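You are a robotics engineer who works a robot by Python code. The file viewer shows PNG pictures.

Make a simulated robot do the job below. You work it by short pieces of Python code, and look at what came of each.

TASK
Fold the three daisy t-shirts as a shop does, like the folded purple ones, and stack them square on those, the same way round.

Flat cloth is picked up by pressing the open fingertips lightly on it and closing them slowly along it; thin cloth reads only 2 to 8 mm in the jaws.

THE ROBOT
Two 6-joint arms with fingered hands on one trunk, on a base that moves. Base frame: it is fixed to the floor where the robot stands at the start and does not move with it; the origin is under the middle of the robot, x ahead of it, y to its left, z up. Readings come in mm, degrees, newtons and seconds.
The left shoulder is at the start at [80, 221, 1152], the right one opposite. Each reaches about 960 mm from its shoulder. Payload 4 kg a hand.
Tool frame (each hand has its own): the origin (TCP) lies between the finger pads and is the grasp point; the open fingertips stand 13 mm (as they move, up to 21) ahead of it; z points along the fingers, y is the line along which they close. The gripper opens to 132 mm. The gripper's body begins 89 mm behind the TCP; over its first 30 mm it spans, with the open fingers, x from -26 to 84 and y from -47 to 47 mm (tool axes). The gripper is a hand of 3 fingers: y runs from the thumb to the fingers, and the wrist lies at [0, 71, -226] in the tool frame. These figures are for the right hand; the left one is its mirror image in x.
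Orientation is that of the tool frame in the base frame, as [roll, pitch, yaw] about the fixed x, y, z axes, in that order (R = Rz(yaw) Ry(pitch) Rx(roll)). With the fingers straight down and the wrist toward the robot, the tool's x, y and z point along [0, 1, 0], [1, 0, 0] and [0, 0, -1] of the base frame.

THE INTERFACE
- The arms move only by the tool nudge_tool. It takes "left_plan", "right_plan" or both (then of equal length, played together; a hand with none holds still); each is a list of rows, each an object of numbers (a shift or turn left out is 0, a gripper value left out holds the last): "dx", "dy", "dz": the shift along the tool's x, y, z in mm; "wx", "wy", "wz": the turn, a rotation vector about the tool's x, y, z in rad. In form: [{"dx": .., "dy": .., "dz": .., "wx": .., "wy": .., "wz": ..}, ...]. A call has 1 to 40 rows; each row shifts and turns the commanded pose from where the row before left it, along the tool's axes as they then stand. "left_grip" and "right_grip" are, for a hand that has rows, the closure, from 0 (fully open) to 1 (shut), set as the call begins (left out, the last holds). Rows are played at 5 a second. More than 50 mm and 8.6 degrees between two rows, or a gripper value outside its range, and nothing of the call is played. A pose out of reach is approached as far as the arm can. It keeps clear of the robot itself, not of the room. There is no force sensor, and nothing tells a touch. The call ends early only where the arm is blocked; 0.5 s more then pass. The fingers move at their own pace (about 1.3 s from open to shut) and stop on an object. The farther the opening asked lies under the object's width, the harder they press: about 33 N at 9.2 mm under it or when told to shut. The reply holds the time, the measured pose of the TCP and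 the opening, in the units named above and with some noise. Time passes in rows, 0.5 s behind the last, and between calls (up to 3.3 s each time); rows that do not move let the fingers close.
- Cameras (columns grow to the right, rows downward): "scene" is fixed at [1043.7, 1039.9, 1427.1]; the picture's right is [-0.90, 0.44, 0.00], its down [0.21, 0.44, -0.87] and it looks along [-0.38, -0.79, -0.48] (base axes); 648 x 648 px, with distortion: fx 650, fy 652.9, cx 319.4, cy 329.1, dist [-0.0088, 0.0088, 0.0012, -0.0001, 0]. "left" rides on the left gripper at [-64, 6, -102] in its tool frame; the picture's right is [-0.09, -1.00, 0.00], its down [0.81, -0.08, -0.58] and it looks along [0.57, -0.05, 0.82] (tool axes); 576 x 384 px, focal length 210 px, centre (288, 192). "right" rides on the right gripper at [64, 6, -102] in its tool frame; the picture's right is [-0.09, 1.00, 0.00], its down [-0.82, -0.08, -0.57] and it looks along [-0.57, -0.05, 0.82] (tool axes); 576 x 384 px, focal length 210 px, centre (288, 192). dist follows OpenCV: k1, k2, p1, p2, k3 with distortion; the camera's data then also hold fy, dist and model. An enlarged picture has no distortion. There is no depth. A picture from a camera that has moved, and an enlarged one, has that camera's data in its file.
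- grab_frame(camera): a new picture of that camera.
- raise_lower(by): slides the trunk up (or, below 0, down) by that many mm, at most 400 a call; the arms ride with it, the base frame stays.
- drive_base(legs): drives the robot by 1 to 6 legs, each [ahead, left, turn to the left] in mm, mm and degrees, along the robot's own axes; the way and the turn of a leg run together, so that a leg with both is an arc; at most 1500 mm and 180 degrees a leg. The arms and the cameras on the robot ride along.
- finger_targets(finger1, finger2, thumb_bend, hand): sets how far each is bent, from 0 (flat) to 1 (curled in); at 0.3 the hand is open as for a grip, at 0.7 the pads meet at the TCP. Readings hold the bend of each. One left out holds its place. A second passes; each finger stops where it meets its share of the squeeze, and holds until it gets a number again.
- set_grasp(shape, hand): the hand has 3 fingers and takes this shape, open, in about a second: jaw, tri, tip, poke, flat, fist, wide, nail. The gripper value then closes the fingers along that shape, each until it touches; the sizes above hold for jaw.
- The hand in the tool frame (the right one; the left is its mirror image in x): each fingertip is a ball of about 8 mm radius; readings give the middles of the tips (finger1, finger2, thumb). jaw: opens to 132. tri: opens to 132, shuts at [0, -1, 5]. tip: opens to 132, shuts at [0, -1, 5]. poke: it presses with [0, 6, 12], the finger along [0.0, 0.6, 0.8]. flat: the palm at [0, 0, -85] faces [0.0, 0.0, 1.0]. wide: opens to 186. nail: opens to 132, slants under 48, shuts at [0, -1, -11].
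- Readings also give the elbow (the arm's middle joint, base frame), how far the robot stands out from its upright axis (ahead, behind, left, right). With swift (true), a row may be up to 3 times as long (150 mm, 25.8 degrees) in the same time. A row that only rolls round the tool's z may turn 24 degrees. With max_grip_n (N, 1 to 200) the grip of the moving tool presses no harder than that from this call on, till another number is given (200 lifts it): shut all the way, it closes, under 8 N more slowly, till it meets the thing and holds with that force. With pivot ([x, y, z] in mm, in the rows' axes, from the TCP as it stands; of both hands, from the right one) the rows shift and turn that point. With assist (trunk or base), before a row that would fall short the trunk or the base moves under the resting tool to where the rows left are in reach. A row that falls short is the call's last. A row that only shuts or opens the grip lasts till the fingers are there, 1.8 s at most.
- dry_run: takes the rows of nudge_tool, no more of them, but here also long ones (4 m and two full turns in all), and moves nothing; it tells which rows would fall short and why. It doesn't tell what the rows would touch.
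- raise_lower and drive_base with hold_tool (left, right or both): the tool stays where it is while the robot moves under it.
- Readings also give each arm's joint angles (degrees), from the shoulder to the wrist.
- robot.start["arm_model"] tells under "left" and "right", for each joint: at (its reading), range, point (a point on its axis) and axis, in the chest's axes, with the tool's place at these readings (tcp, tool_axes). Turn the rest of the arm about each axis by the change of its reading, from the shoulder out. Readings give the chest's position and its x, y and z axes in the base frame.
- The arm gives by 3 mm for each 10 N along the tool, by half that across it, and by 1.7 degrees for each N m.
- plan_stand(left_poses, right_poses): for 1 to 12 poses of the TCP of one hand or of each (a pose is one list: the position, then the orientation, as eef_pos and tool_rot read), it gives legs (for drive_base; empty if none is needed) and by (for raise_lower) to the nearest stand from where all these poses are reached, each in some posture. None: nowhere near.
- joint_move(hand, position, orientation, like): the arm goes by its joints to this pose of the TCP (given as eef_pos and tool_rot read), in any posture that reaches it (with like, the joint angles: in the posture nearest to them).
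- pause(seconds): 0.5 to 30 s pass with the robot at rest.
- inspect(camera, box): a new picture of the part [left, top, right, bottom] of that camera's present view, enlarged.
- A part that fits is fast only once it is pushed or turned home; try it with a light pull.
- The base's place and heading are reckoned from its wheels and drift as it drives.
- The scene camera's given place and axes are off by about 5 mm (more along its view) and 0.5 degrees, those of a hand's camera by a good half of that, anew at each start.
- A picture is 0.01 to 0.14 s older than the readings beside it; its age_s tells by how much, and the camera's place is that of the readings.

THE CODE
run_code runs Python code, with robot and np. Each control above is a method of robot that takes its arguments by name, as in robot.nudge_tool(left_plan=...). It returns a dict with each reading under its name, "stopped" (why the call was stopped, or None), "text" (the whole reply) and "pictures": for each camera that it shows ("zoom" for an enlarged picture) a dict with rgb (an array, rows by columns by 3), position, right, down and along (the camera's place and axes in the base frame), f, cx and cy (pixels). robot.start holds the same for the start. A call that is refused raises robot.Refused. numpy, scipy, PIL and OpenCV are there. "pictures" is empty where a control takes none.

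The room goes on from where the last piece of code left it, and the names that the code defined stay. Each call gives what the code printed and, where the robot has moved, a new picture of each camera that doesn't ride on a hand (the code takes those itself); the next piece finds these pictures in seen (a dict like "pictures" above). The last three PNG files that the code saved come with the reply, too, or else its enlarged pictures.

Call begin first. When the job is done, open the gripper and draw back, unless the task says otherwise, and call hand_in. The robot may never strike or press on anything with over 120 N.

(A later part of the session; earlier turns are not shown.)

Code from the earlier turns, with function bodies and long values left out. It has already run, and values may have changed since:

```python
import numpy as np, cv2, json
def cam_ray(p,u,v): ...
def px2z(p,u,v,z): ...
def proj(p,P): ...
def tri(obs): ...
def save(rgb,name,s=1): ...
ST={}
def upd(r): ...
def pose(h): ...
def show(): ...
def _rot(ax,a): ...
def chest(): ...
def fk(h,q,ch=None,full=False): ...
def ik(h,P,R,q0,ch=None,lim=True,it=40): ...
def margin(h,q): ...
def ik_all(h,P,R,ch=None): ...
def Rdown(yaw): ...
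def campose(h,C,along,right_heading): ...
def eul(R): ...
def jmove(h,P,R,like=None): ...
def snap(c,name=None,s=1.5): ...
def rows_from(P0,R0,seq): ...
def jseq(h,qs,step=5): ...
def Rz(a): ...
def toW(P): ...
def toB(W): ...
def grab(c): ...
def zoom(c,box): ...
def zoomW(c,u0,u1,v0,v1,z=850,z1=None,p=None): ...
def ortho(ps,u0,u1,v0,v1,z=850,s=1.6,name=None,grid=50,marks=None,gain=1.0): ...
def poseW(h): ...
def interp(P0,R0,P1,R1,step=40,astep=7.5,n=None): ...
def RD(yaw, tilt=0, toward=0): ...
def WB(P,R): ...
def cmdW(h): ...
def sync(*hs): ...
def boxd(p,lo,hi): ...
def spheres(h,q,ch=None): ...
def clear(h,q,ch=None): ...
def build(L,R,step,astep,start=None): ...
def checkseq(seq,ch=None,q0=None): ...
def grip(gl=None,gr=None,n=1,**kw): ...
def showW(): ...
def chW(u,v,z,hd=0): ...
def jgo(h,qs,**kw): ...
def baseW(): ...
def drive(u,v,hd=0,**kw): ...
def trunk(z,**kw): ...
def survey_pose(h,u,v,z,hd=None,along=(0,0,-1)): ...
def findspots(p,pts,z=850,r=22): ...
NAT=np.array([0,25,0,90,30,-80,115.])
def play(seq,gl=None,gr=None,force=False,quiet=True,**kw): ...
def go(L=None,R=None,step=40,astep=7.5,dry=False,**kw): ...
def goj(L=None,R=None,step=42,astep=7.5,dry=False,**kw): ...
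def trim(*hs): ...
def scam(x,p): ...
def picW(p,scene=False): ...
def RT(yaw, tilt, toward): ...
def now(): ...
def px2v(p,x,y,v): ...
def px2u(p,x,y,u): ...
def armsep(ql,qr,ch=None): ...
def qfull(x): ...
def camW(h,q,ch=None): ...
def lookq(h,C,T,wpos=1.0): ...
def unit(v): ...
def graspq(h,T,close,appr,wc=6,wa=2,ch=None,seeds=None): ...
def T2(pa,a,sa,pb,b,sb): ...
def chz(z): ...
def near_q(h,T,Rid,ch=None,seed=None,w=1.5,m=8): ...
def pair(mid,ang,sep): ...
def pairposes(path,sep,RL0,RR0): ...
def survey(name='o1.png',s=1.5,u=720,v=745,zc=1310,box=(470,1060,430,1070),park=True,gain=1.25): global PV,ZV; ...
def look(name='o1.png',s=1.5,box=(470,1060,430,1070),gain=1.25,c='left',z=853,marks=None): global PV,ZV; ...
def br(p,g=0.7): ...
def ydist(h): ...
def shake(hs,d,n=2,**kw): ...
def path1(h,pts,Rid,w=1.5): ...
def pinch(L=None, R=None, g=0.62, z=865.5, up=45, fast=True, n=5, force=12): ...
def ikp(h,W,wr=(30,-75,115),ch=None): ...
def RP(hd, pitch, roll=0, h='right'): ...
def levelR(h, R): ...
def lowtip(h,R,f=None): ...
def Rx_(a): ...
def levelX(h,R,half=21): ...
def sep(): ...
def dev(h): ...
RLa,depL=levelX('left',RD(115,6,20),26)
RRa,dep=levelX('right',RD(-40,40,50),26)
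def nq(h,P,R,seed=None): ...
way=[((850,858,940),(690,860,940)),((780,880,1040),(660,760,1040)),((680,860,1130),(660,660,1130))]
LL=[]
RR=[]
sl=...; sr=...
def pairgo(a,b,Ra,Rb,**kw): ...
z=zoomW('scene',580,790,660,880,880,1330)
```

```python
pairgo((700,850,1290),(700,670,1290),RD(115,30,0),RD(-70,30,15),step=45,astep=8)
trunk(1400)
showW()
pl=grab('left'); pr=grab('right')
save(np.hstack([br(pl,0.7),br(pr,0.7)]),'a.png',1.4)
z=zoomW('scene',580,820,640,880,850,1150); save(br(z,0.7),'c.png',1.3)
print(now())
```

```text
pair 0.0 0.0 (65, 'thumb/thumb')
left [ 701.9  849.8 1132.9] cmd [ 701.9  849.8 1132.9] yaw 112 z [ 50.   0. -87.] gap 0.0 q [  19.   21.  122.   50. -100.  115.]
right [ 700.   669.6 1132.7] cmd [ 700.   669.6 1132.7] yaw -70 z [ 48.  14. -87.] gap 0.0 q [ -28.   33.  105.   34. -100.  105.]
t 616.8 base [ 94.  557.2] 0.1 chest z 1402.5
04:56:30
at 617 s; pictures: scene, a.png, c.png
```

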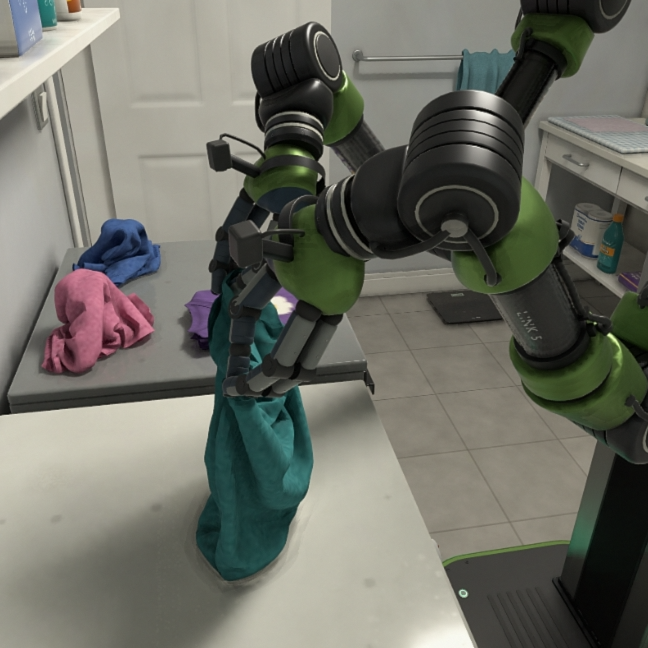

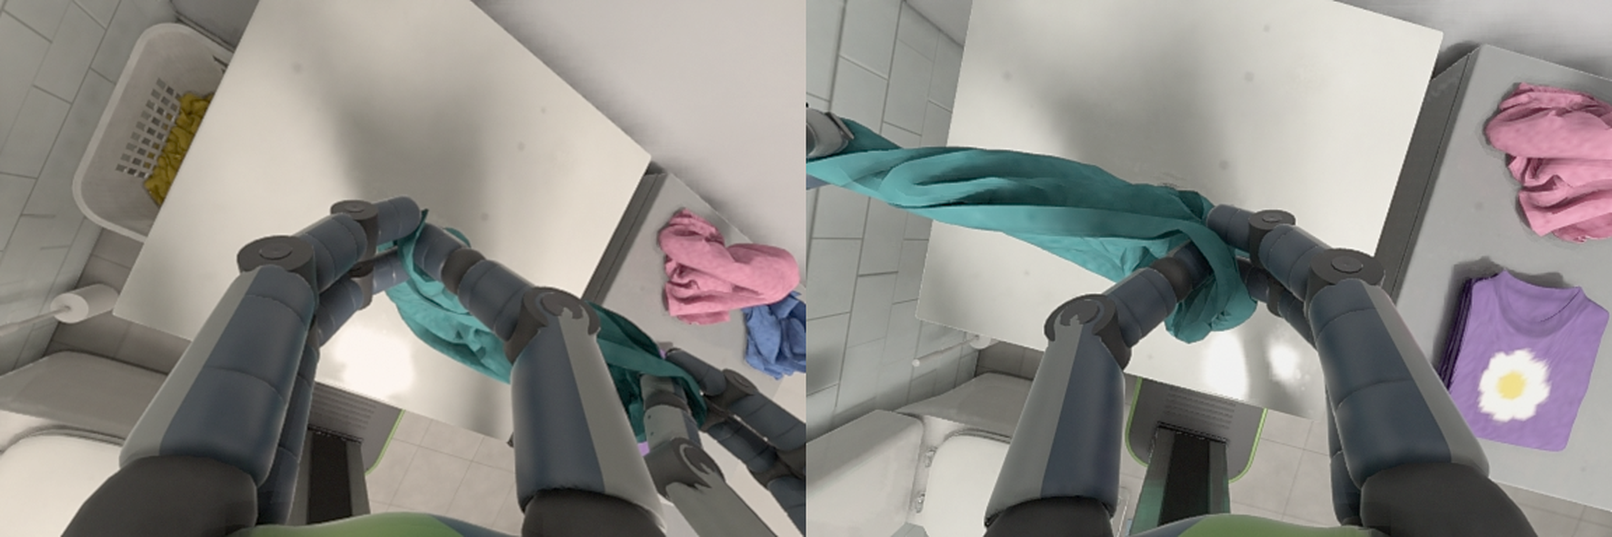

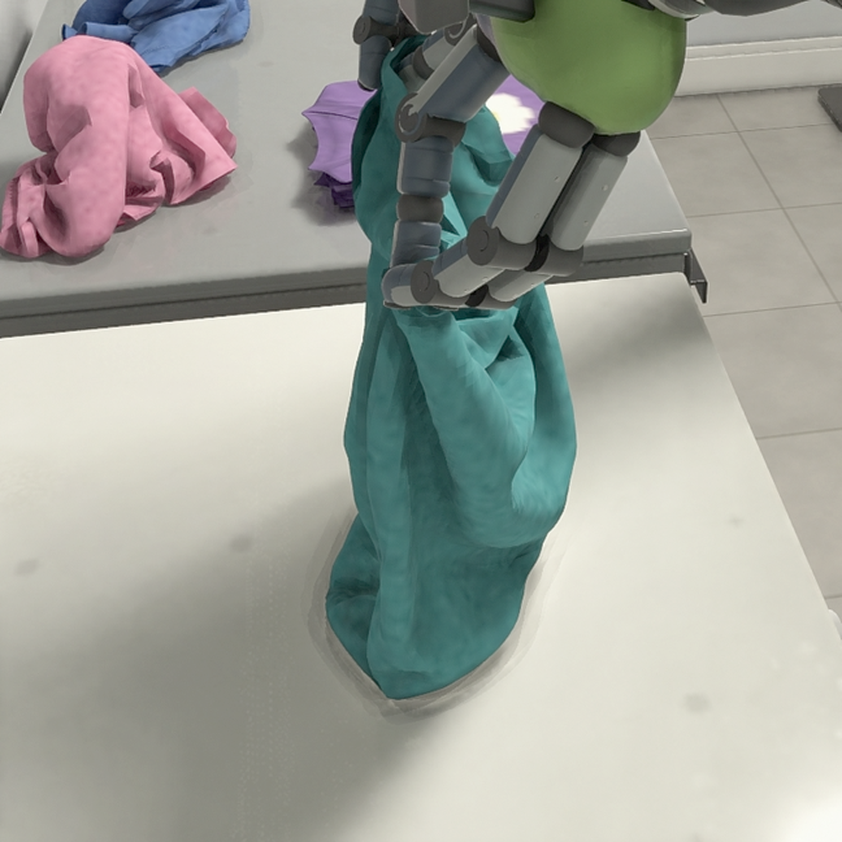

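```python
z=zoom('left',[40,5,200,185]); save(br(z,0.7),'a.png',1.6)
z=zoom('right',[460,40,576,190]); save(br(z,0.8),'b.png',1.4)
z=zoom('right',[440,170,576,330]); save(br(z,0.8),'c.png',1.4)
```

```text
at 617 s; pictures: a.png, b.png, c.png
```

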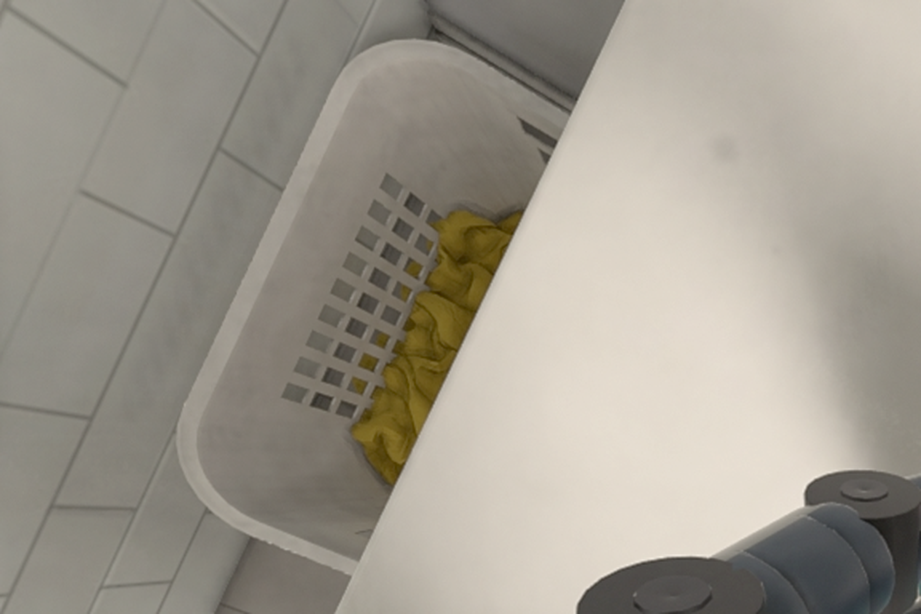

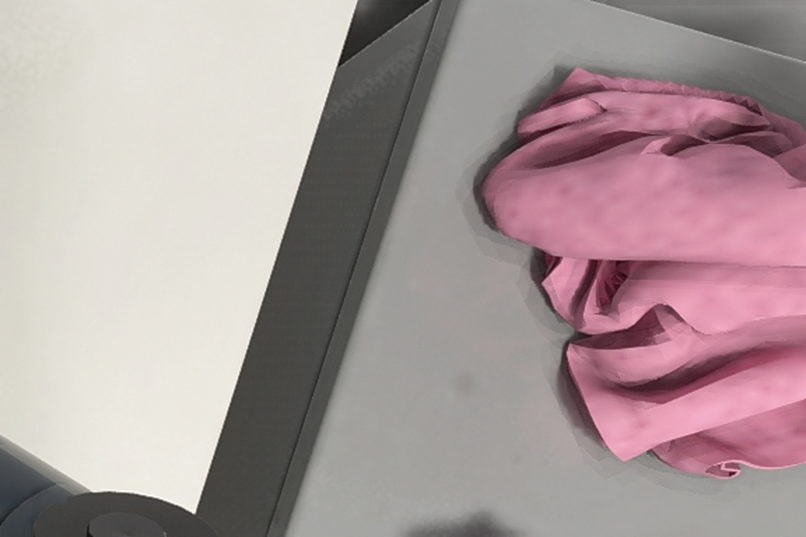

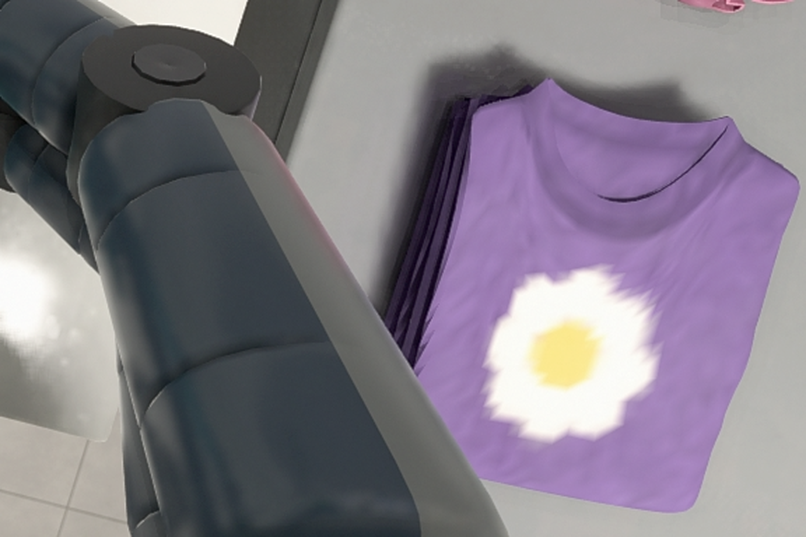

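```python
pairgo((705,840,1020),(705,680,1020),RD(112,15,0),RD(-70,15,15),step=35,astep=8)
pairgo((765,835,925),(765,690,925),RD(112,10,-40),RD(-70,12,50),step=30,astep=8)
pl=grab('left'); pr=grab('right')
save(np.hstack([br(pl,0.7),br(pr,0.7)]),'a.png',1.4)
z=zoomW('scene',580,820,640,880,850,950); save(br(z,0.7),'c.png',1.3)
print(now())
```

```text
pair 0.0 0.0 (42, 'thumb/thumb')
pair 0.0 0.0 (40, 'thumb/thumb')
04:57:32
at 621 s; pictures: scene, a.png, c.png
```

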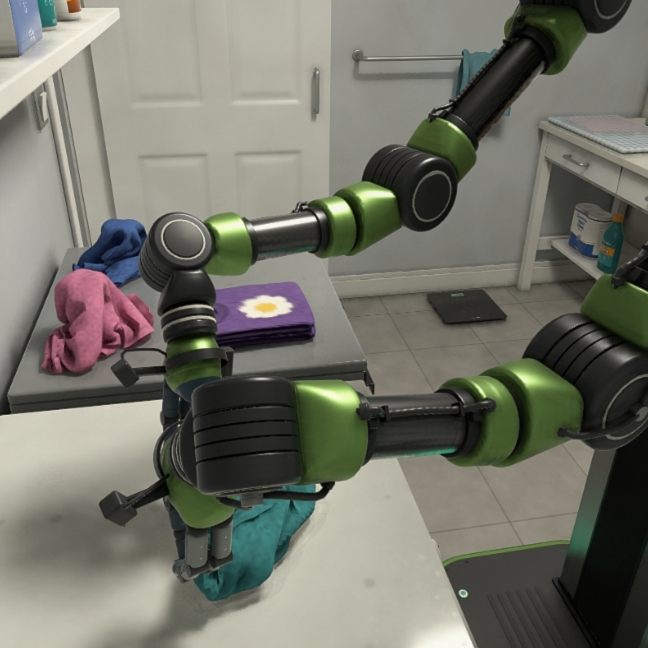

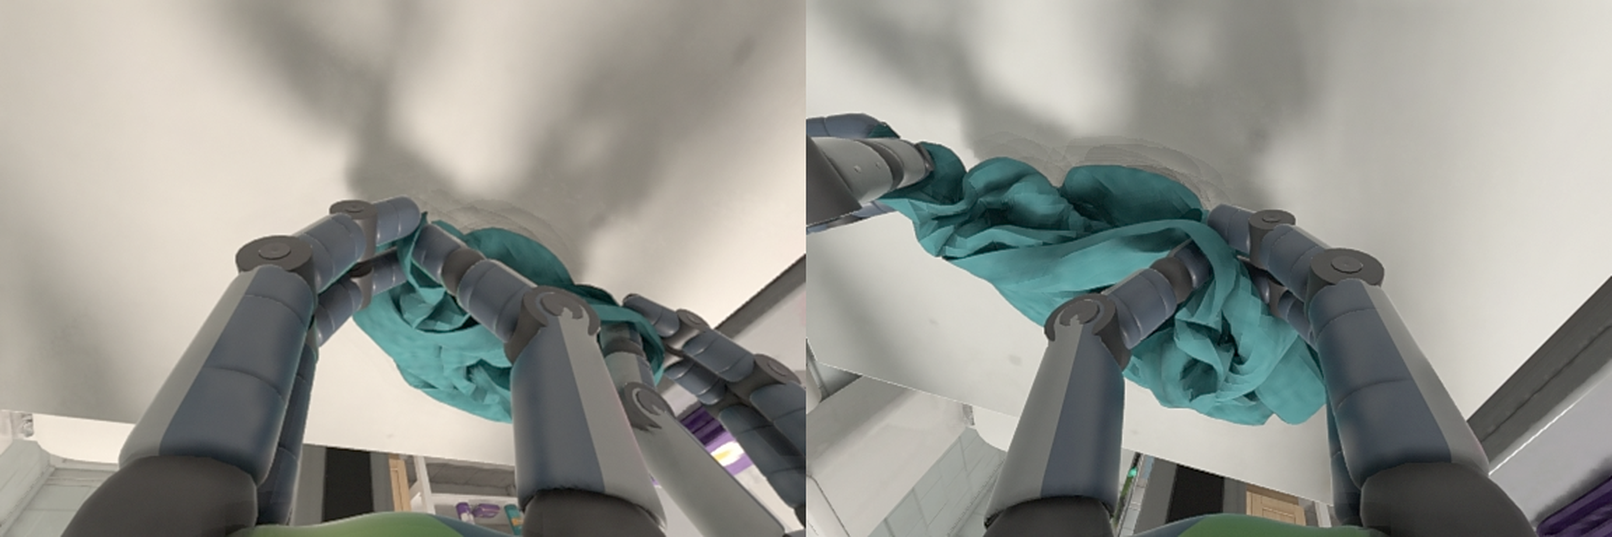

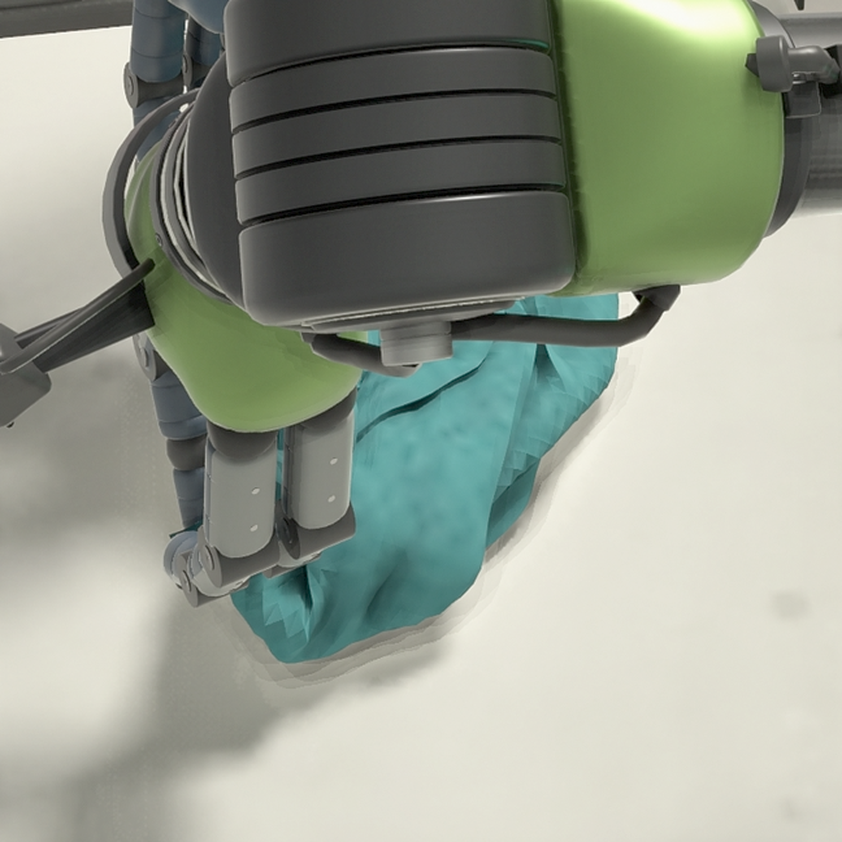

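```python
pairgo((795,835,893),(795,690,890),RD(112,10,-40),RD(-70,12,50),step=25,astep=8)
grip(gr=0.55,n=2)
Rn=cmdW('right')[1]
go(R=[((800,682,965),Rn)],step=25)
go(R=[((680,700,1000),RD(-75,25,30))],gr=0.1)
pr=grab('right'); save(br(pr,0.7),'a.png',2)
z=zoomW('right',600,850,620,880,855,880,pr)
ortho([pr,z],590,860,610,890,z=875,s=3.6,name='o1.png',grid=25,gain=1.5)
print(now())
```

```text
pair 0.0 0.0 (40, 'thumb/thumb')
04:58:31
at 626 s; pictures: scene, a.png, o1.png
```

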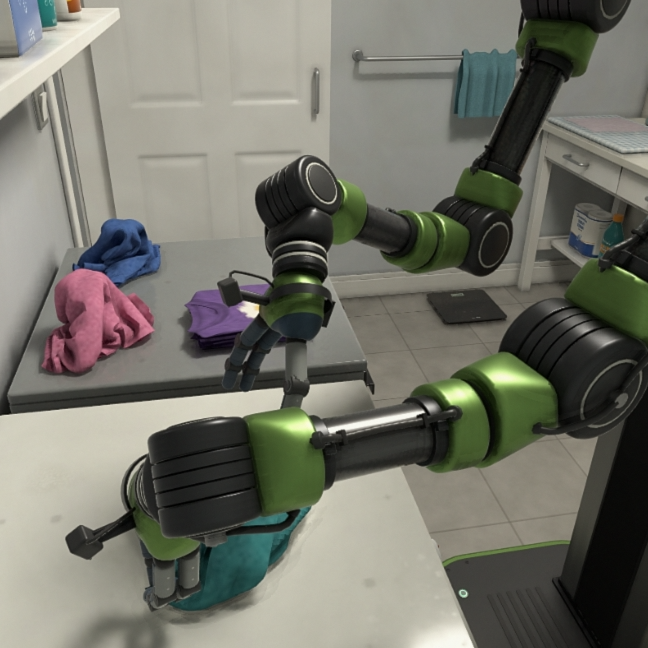

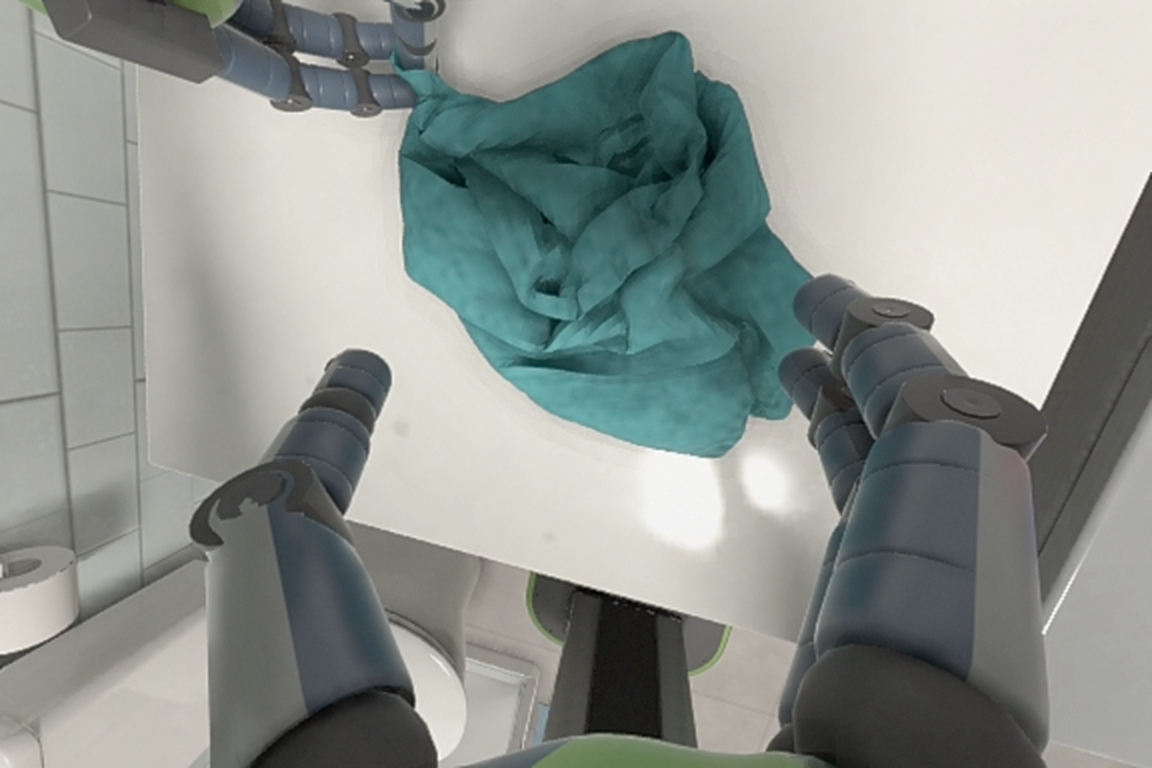

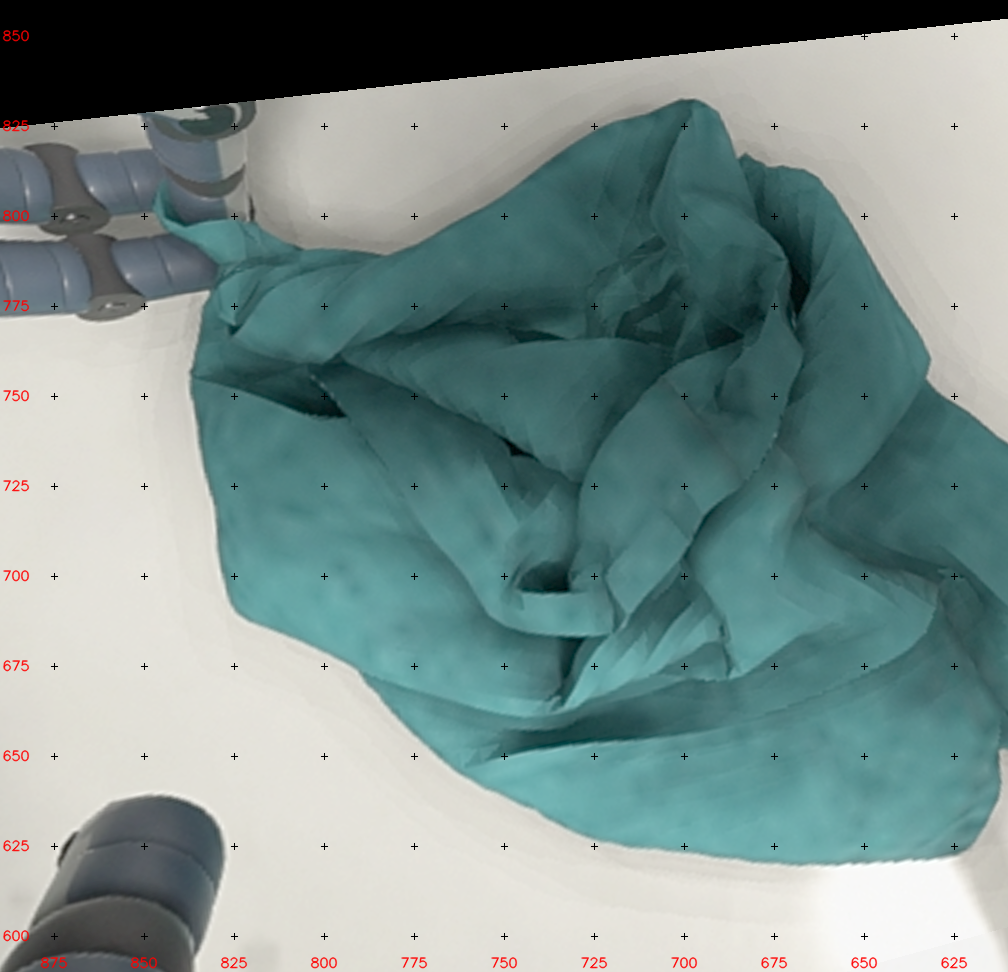

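```python
go(L=[((865,865,893),RD(120,14,0))],step=20)
pr=grab('right'); 
z=zoomW('right',600,850,620,880,855,880,pr)
ortho([pr,z],590,860,610,890,z=875,s=3.6,name='o1.png',grid=25,gain=1.5)
print(ydist('left'),now())
```

```text
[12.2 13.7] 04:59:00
at 628 s; pictures: scene, o1.png
```

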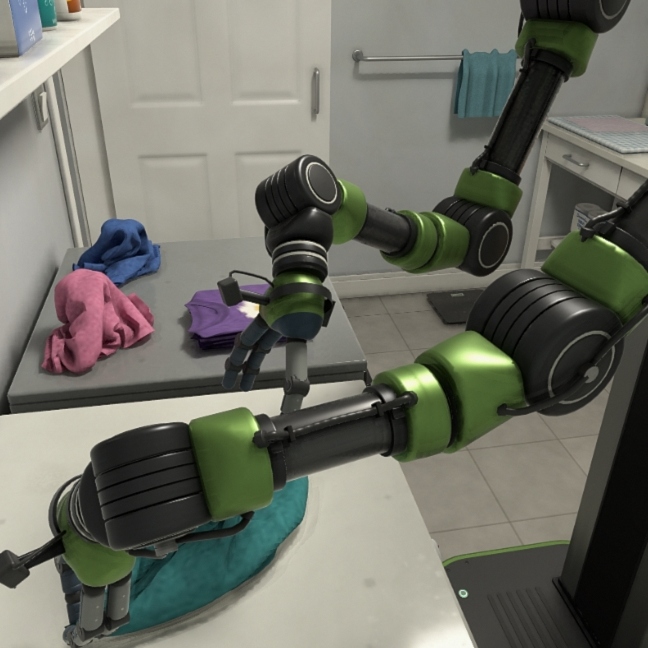

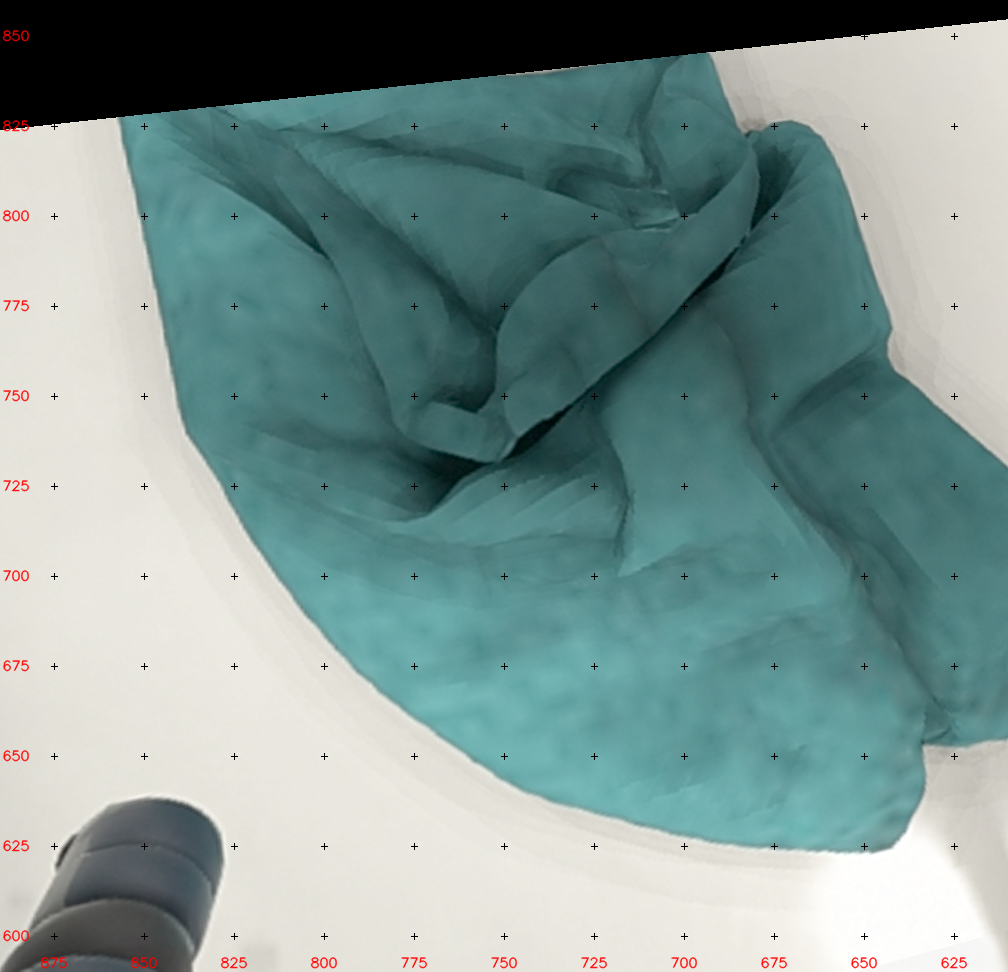

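```python
pA=zoomW('right',700,800,700,810,860,900)
go(R=[((690,780,985),RD(-60,30,40))])
pB=zoomW('right',700,800,700,810,860,900)
save(np.hstack([br(pA,0.6),br(pB,0.6)]),'a.png',1.3)
print(pA['rgb'].shape,pB['rgb'].shape)
```

```text
(384, 576, 3) (384, 576, 3)
at 629 s; pictures: scene, a.png
```

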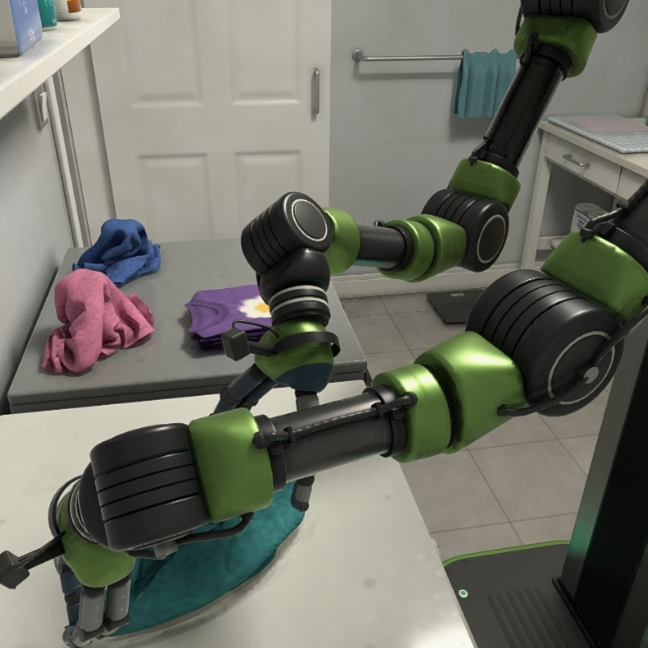

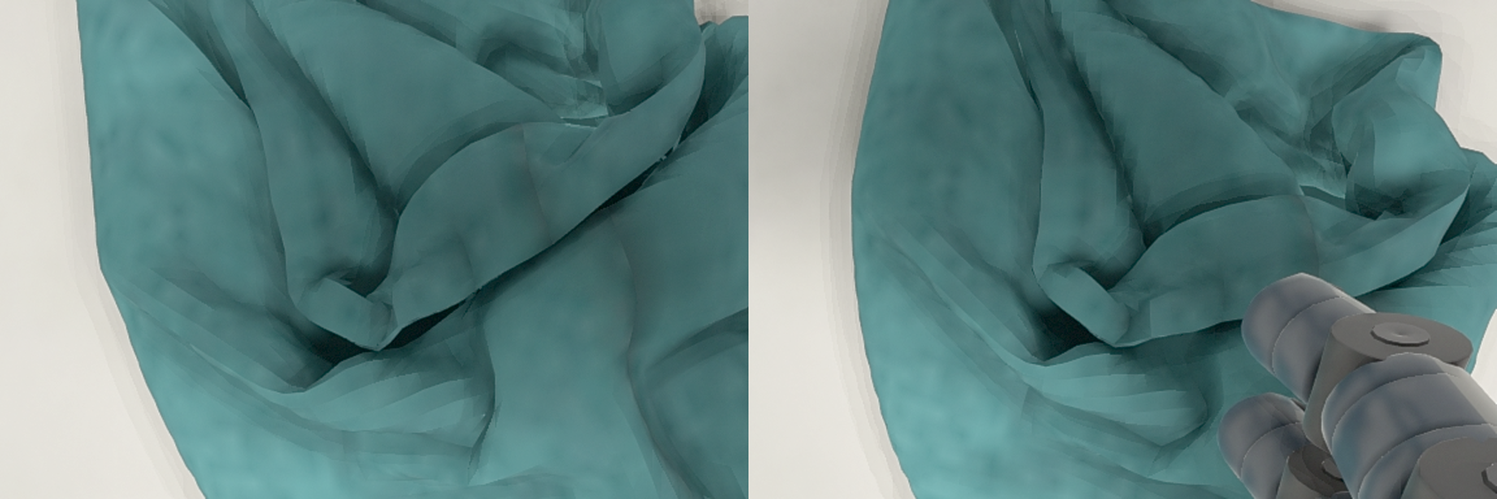

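```python
T2(pA,(380,349),1.3,pB,(368,346),1.3)
T2(pA,(523,127),1.3,pB,(549,197),1.3)
T2(pA,(398,217),1.3,pB,(398,245),1.3)
T2(pA,(563,121),1.3,pB,(551,187),1.3)
for z in (890,900): print(px2z(pA,545/1.3,243/1.3,z),px2z(pA,535/1.3,180/1.3,z))
```

```text
[727.9 742.  909.1] [0.1, 0.1]
[782.6 718.2 904.9] [0.1, 0.1]
[759.5 746.1 897. ] [1.6, 1.6]
[795.8 712.2 878.2] [0.3, 0.3]
[762.9 709.2 890. ] [776.9 714.9 890. ]
[760.2 708.2 900. ] [773.6 713.6 900. ]
at 629 s; pictures: none, as the robot has not moved
```

```python
Rp=RD(-125,5,30)
go(R=[((765,712,955),Rp)],gr=0.7)
go(R=[((772,714,901),Rp)],step=18)
pr=grab('right'); save(br(pr,0.7),'a.png',1.5)
grip(gr=1.0,n=4,max_grip_n=25)
print(ydist('right'))
go(R=[((762,705,925),Rp),((712,672,910),Rp)],step=20)
print(sep(),dev('right'),ydist('right'),now())
pr=grab('right'); save(br(pr,0.7),'b.png',1.5)
pl=grab('left'); save(br(pl,0.7),'c.png',1.5)
```

```text
[28.  24.6]
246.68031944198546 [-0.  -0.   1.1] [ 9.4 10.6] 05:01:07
at 638 s; pictures: scene, a.png, b.png, c.png
```

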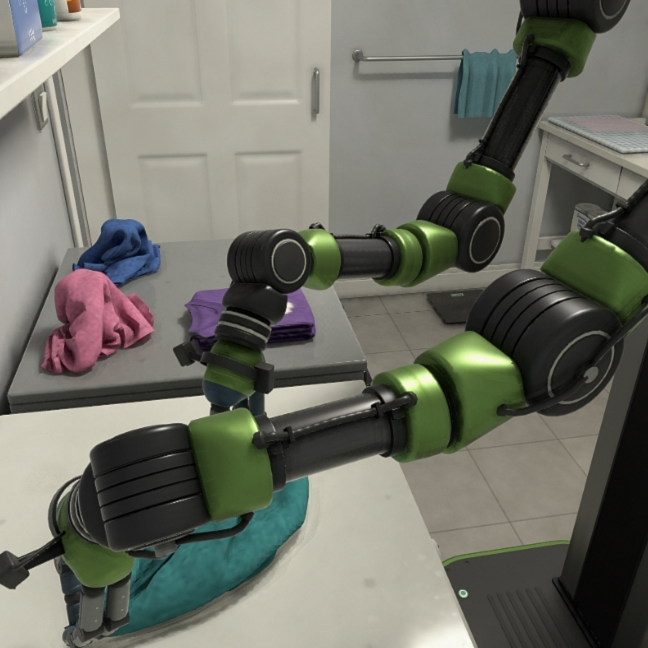

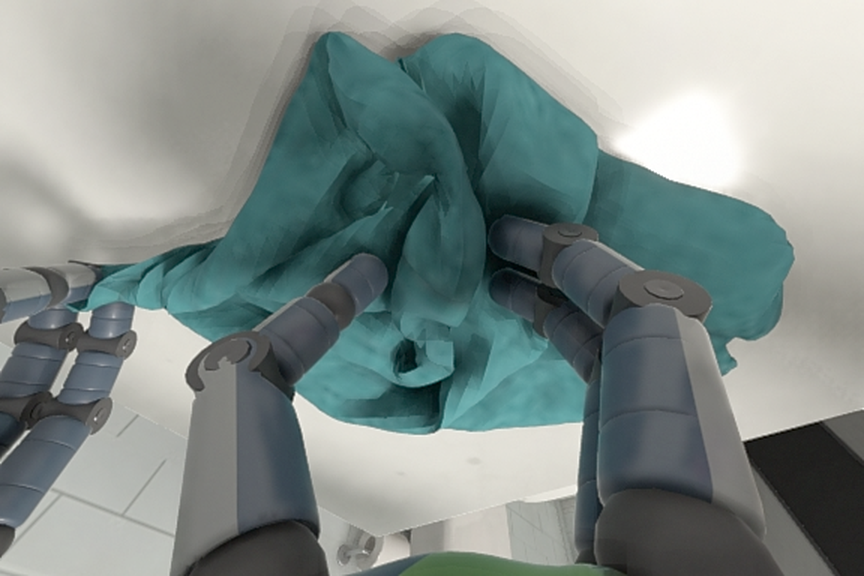

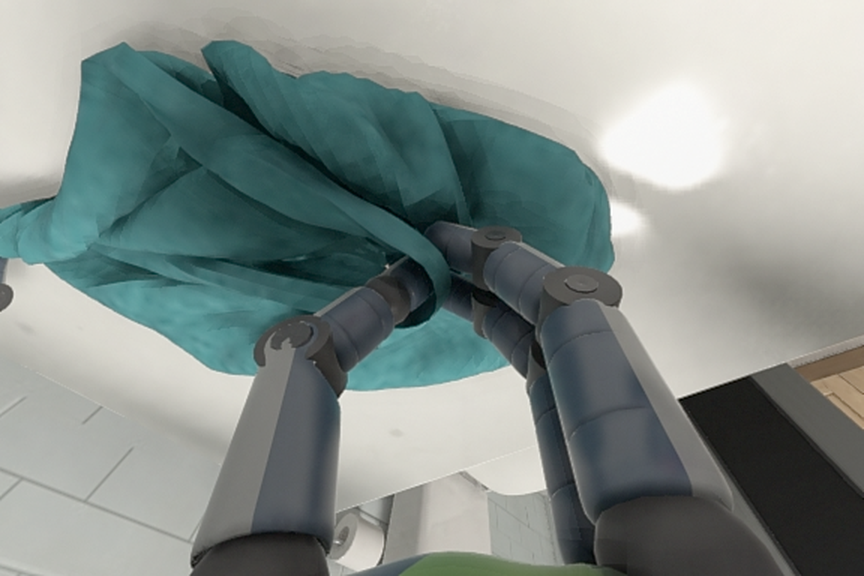

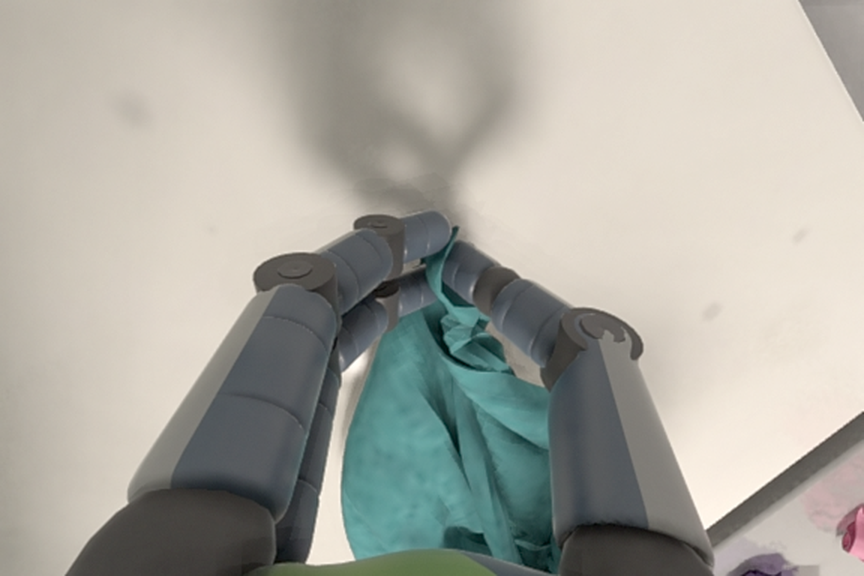

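```python
RLn=cmdW('left')[1]
grip(gl=0.55,n=2)
go(L=[((872,872,960),RLn)],R=[((705,662,900),RD(-120,35,55))],step=25)
goj(L=((740,790,990),RD(150,22,-20)),gl=0.1)
pl=grab('left'); save(br(pl,0.7),'a.png',1.5)
pr=grab('right'); save(br(pr,0.7),'b.png',1.5)
ortho([pl],660,880,630,890,z=875,s=3.8,name='o1.png',grid=25,gain=1.5)
print(now())
```

```text
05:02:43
at 643 s; pictures: scene, a.png, b.png, o1.png
```

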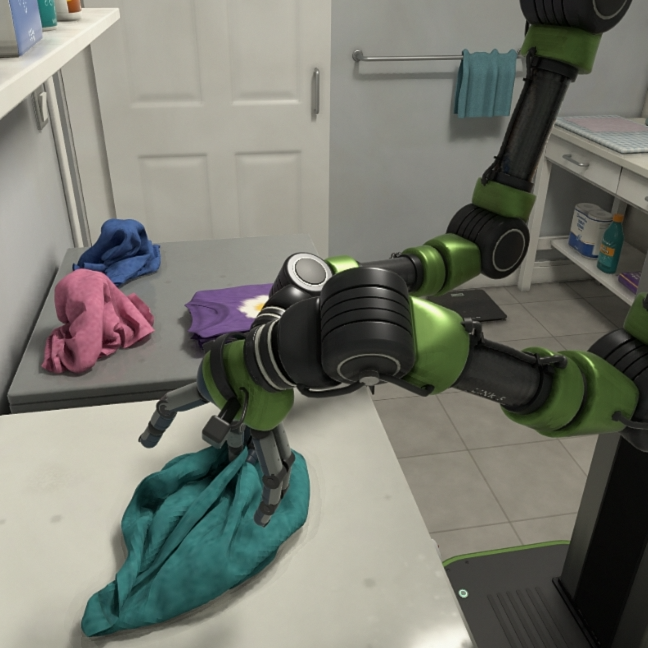

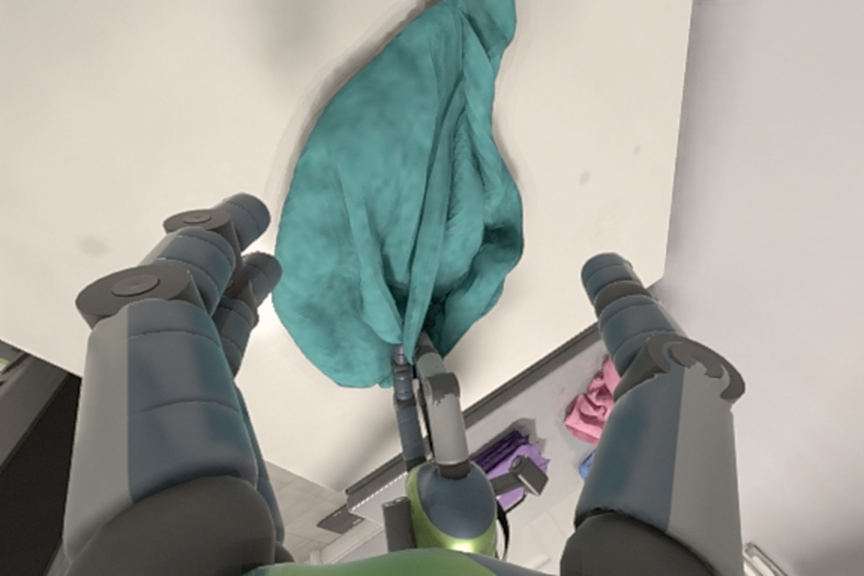

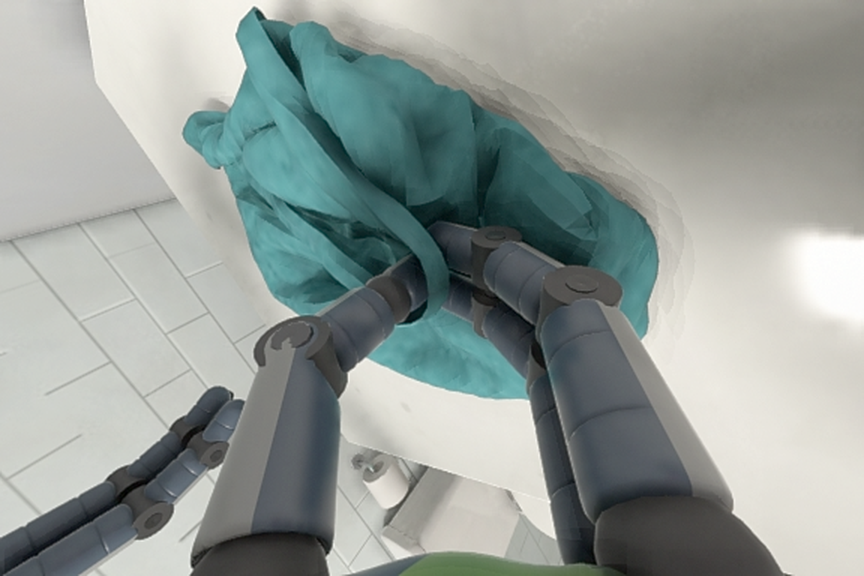

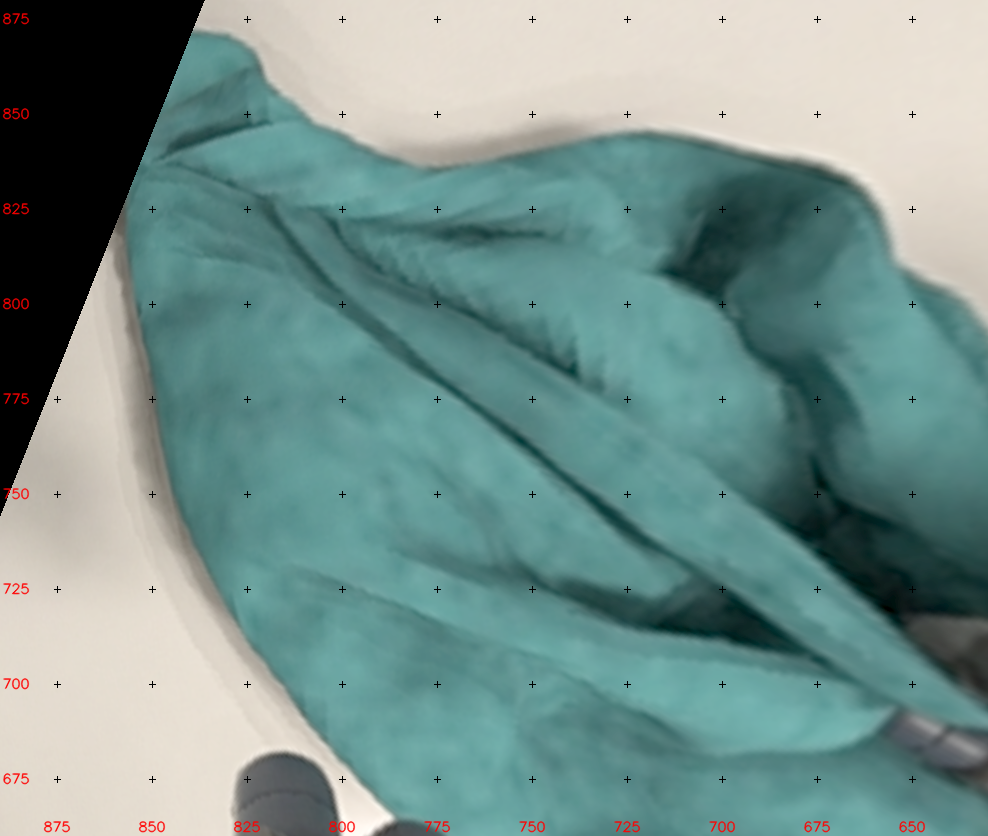

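```python
RLa,depL=levelX('left',RD(142,12,-125),20)
ql,el=ik('left',*WB((772,700,870),RLa),NAT); s=armsep(ql,np.array(ST['right_joint angles'])); print(ql,el,s,depL)
assert s[0]>0
goj(L=((775,704,935),RLa),gl=0.82)
go(L=[((772,700,851+depL+5.5),RLa)],step=18)
pl=grab('left'); save(br(pl,0.7),'a.png',1.5)
pr=grab('right'); save(br(pr,0.7),'b.png',1.5)
print(dev('left'),now())
```

```text
[ -1.2  35.2   0.   57.5  30.1 -72.1 142.6] 6.852938739673443e-07 (30, 'hand/thumb') 12.958928203047776
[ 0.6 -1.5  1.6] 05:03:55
at 648 s; pictures: scene, a.png, b.png
```

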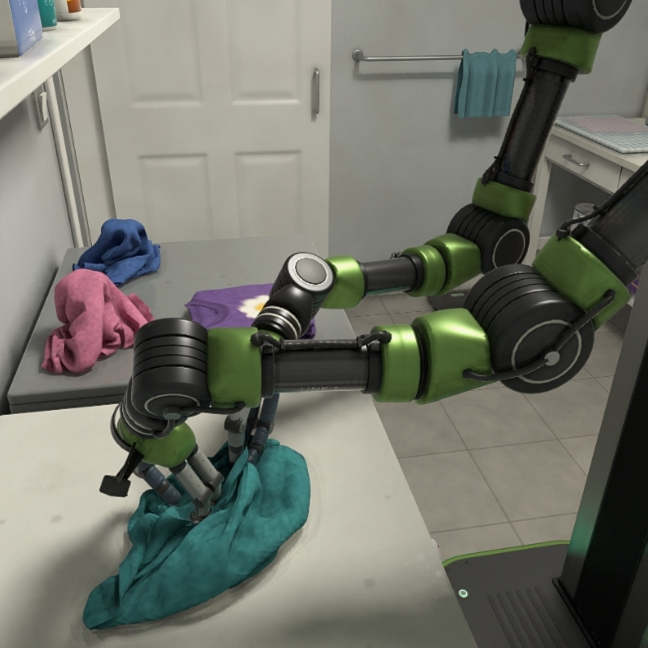

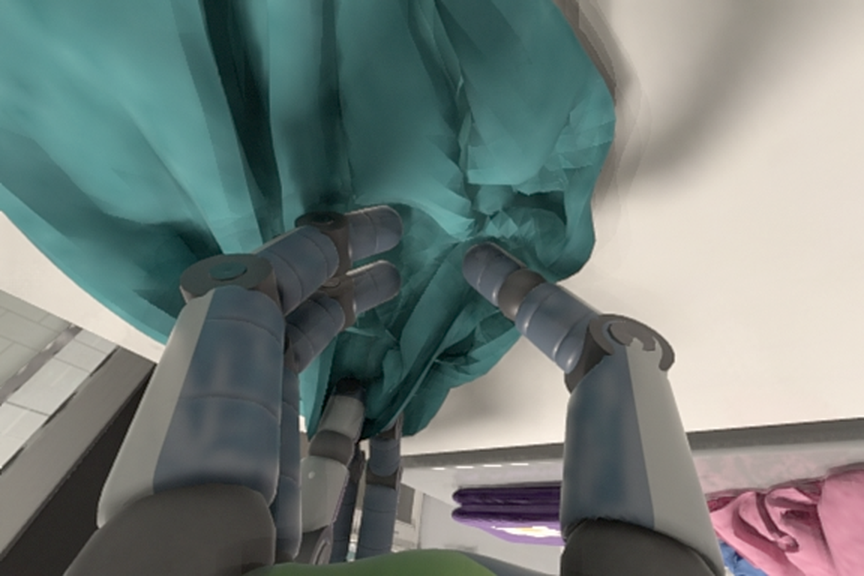

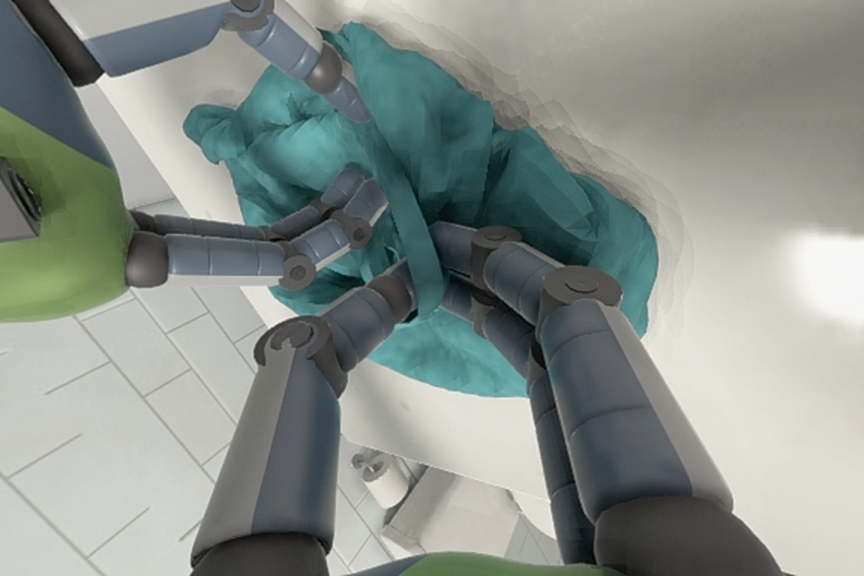

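```python
go(L=[((772,700,905),RLa),((762,708,905),RLa)],step=20,gl=0.86)
go(L=[((764,706,851+depL+5.5),RLa)],step=18)
pl=grab('left'); save(br(pl,0.7),'a.png',1.5)
pr=grab('right'); save(br(pr,0.7),'b.png',1.5)
print(dev('left'),now())
```

```text
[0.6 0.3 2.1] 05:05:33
at 654 s; pictures: scene, a.png, b.png
```

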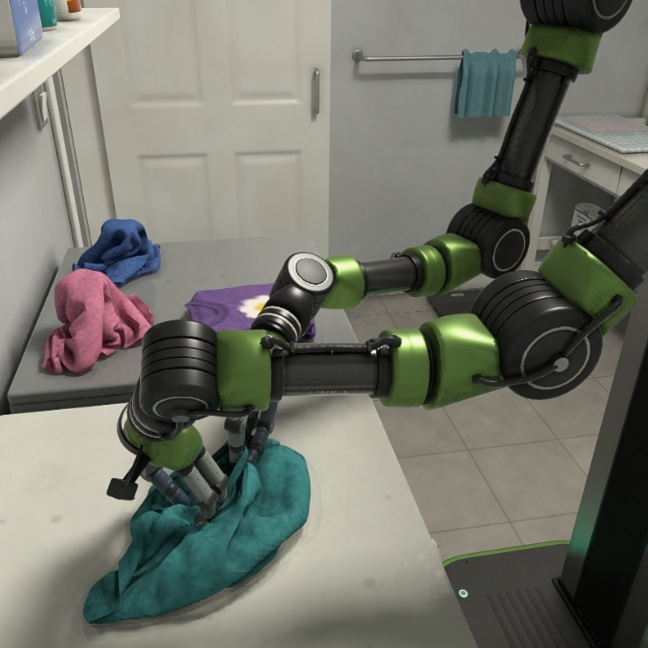

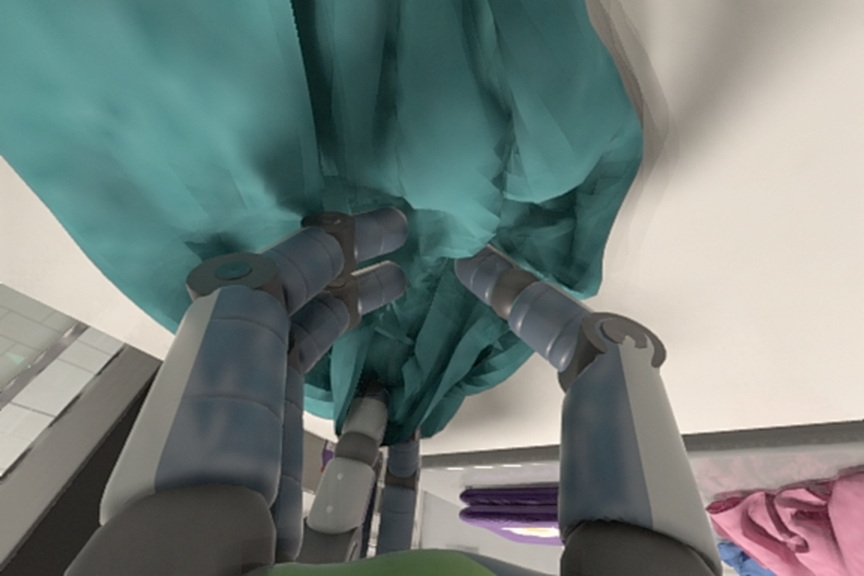

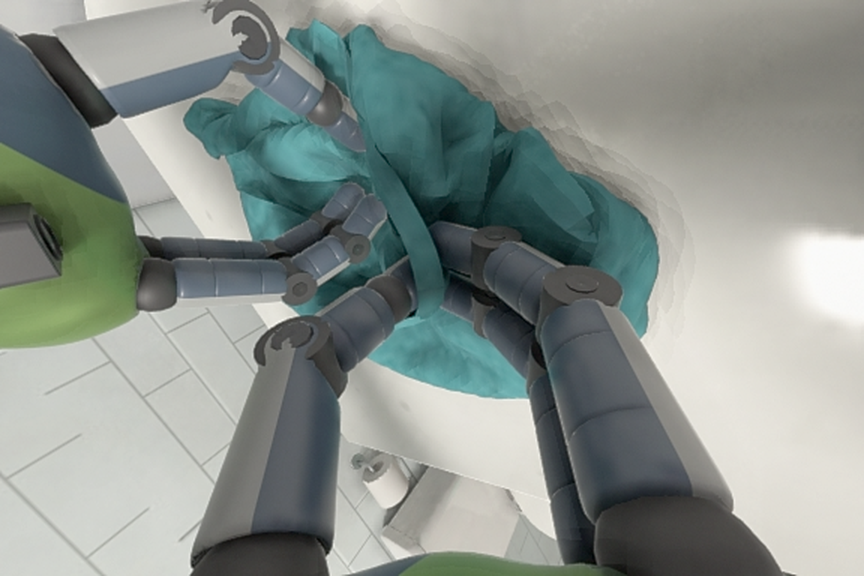

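```python
grip(gl=1.0,n=4,max_grip_n=25)
print(ydist('left'))
RLv=RD(135,5,0)
d0=np.array([2,0,-0.5])
for P in [(768,715,960),(765,760,1060),(760,790,1120),(755,805,1165)]:
    go(L=[(P,RLv)],step=25)
    d=dev('left'); print(P,round(sep()),d,dev('right'),ydist('left'),ydist('right'),now())
    if np.linalg.norm(d-d0)>4: break
pl=grab('left'); save(br(pl,0.7),'a.png',1.5)
z=zoomW('scene',620,880,620,880,850,1170); save(br(z,0.7),'c.png',1.3)
```

```text
[11.   8.6]
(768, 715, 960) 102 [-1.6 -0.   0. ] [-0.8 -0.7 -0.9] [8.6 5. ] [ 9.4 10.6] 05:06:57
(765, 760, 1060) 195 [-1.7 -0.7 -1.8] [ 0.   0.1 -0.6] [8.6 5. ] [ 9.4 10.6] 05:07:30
at 662 s; pictures: scene, a.png, c.png
```

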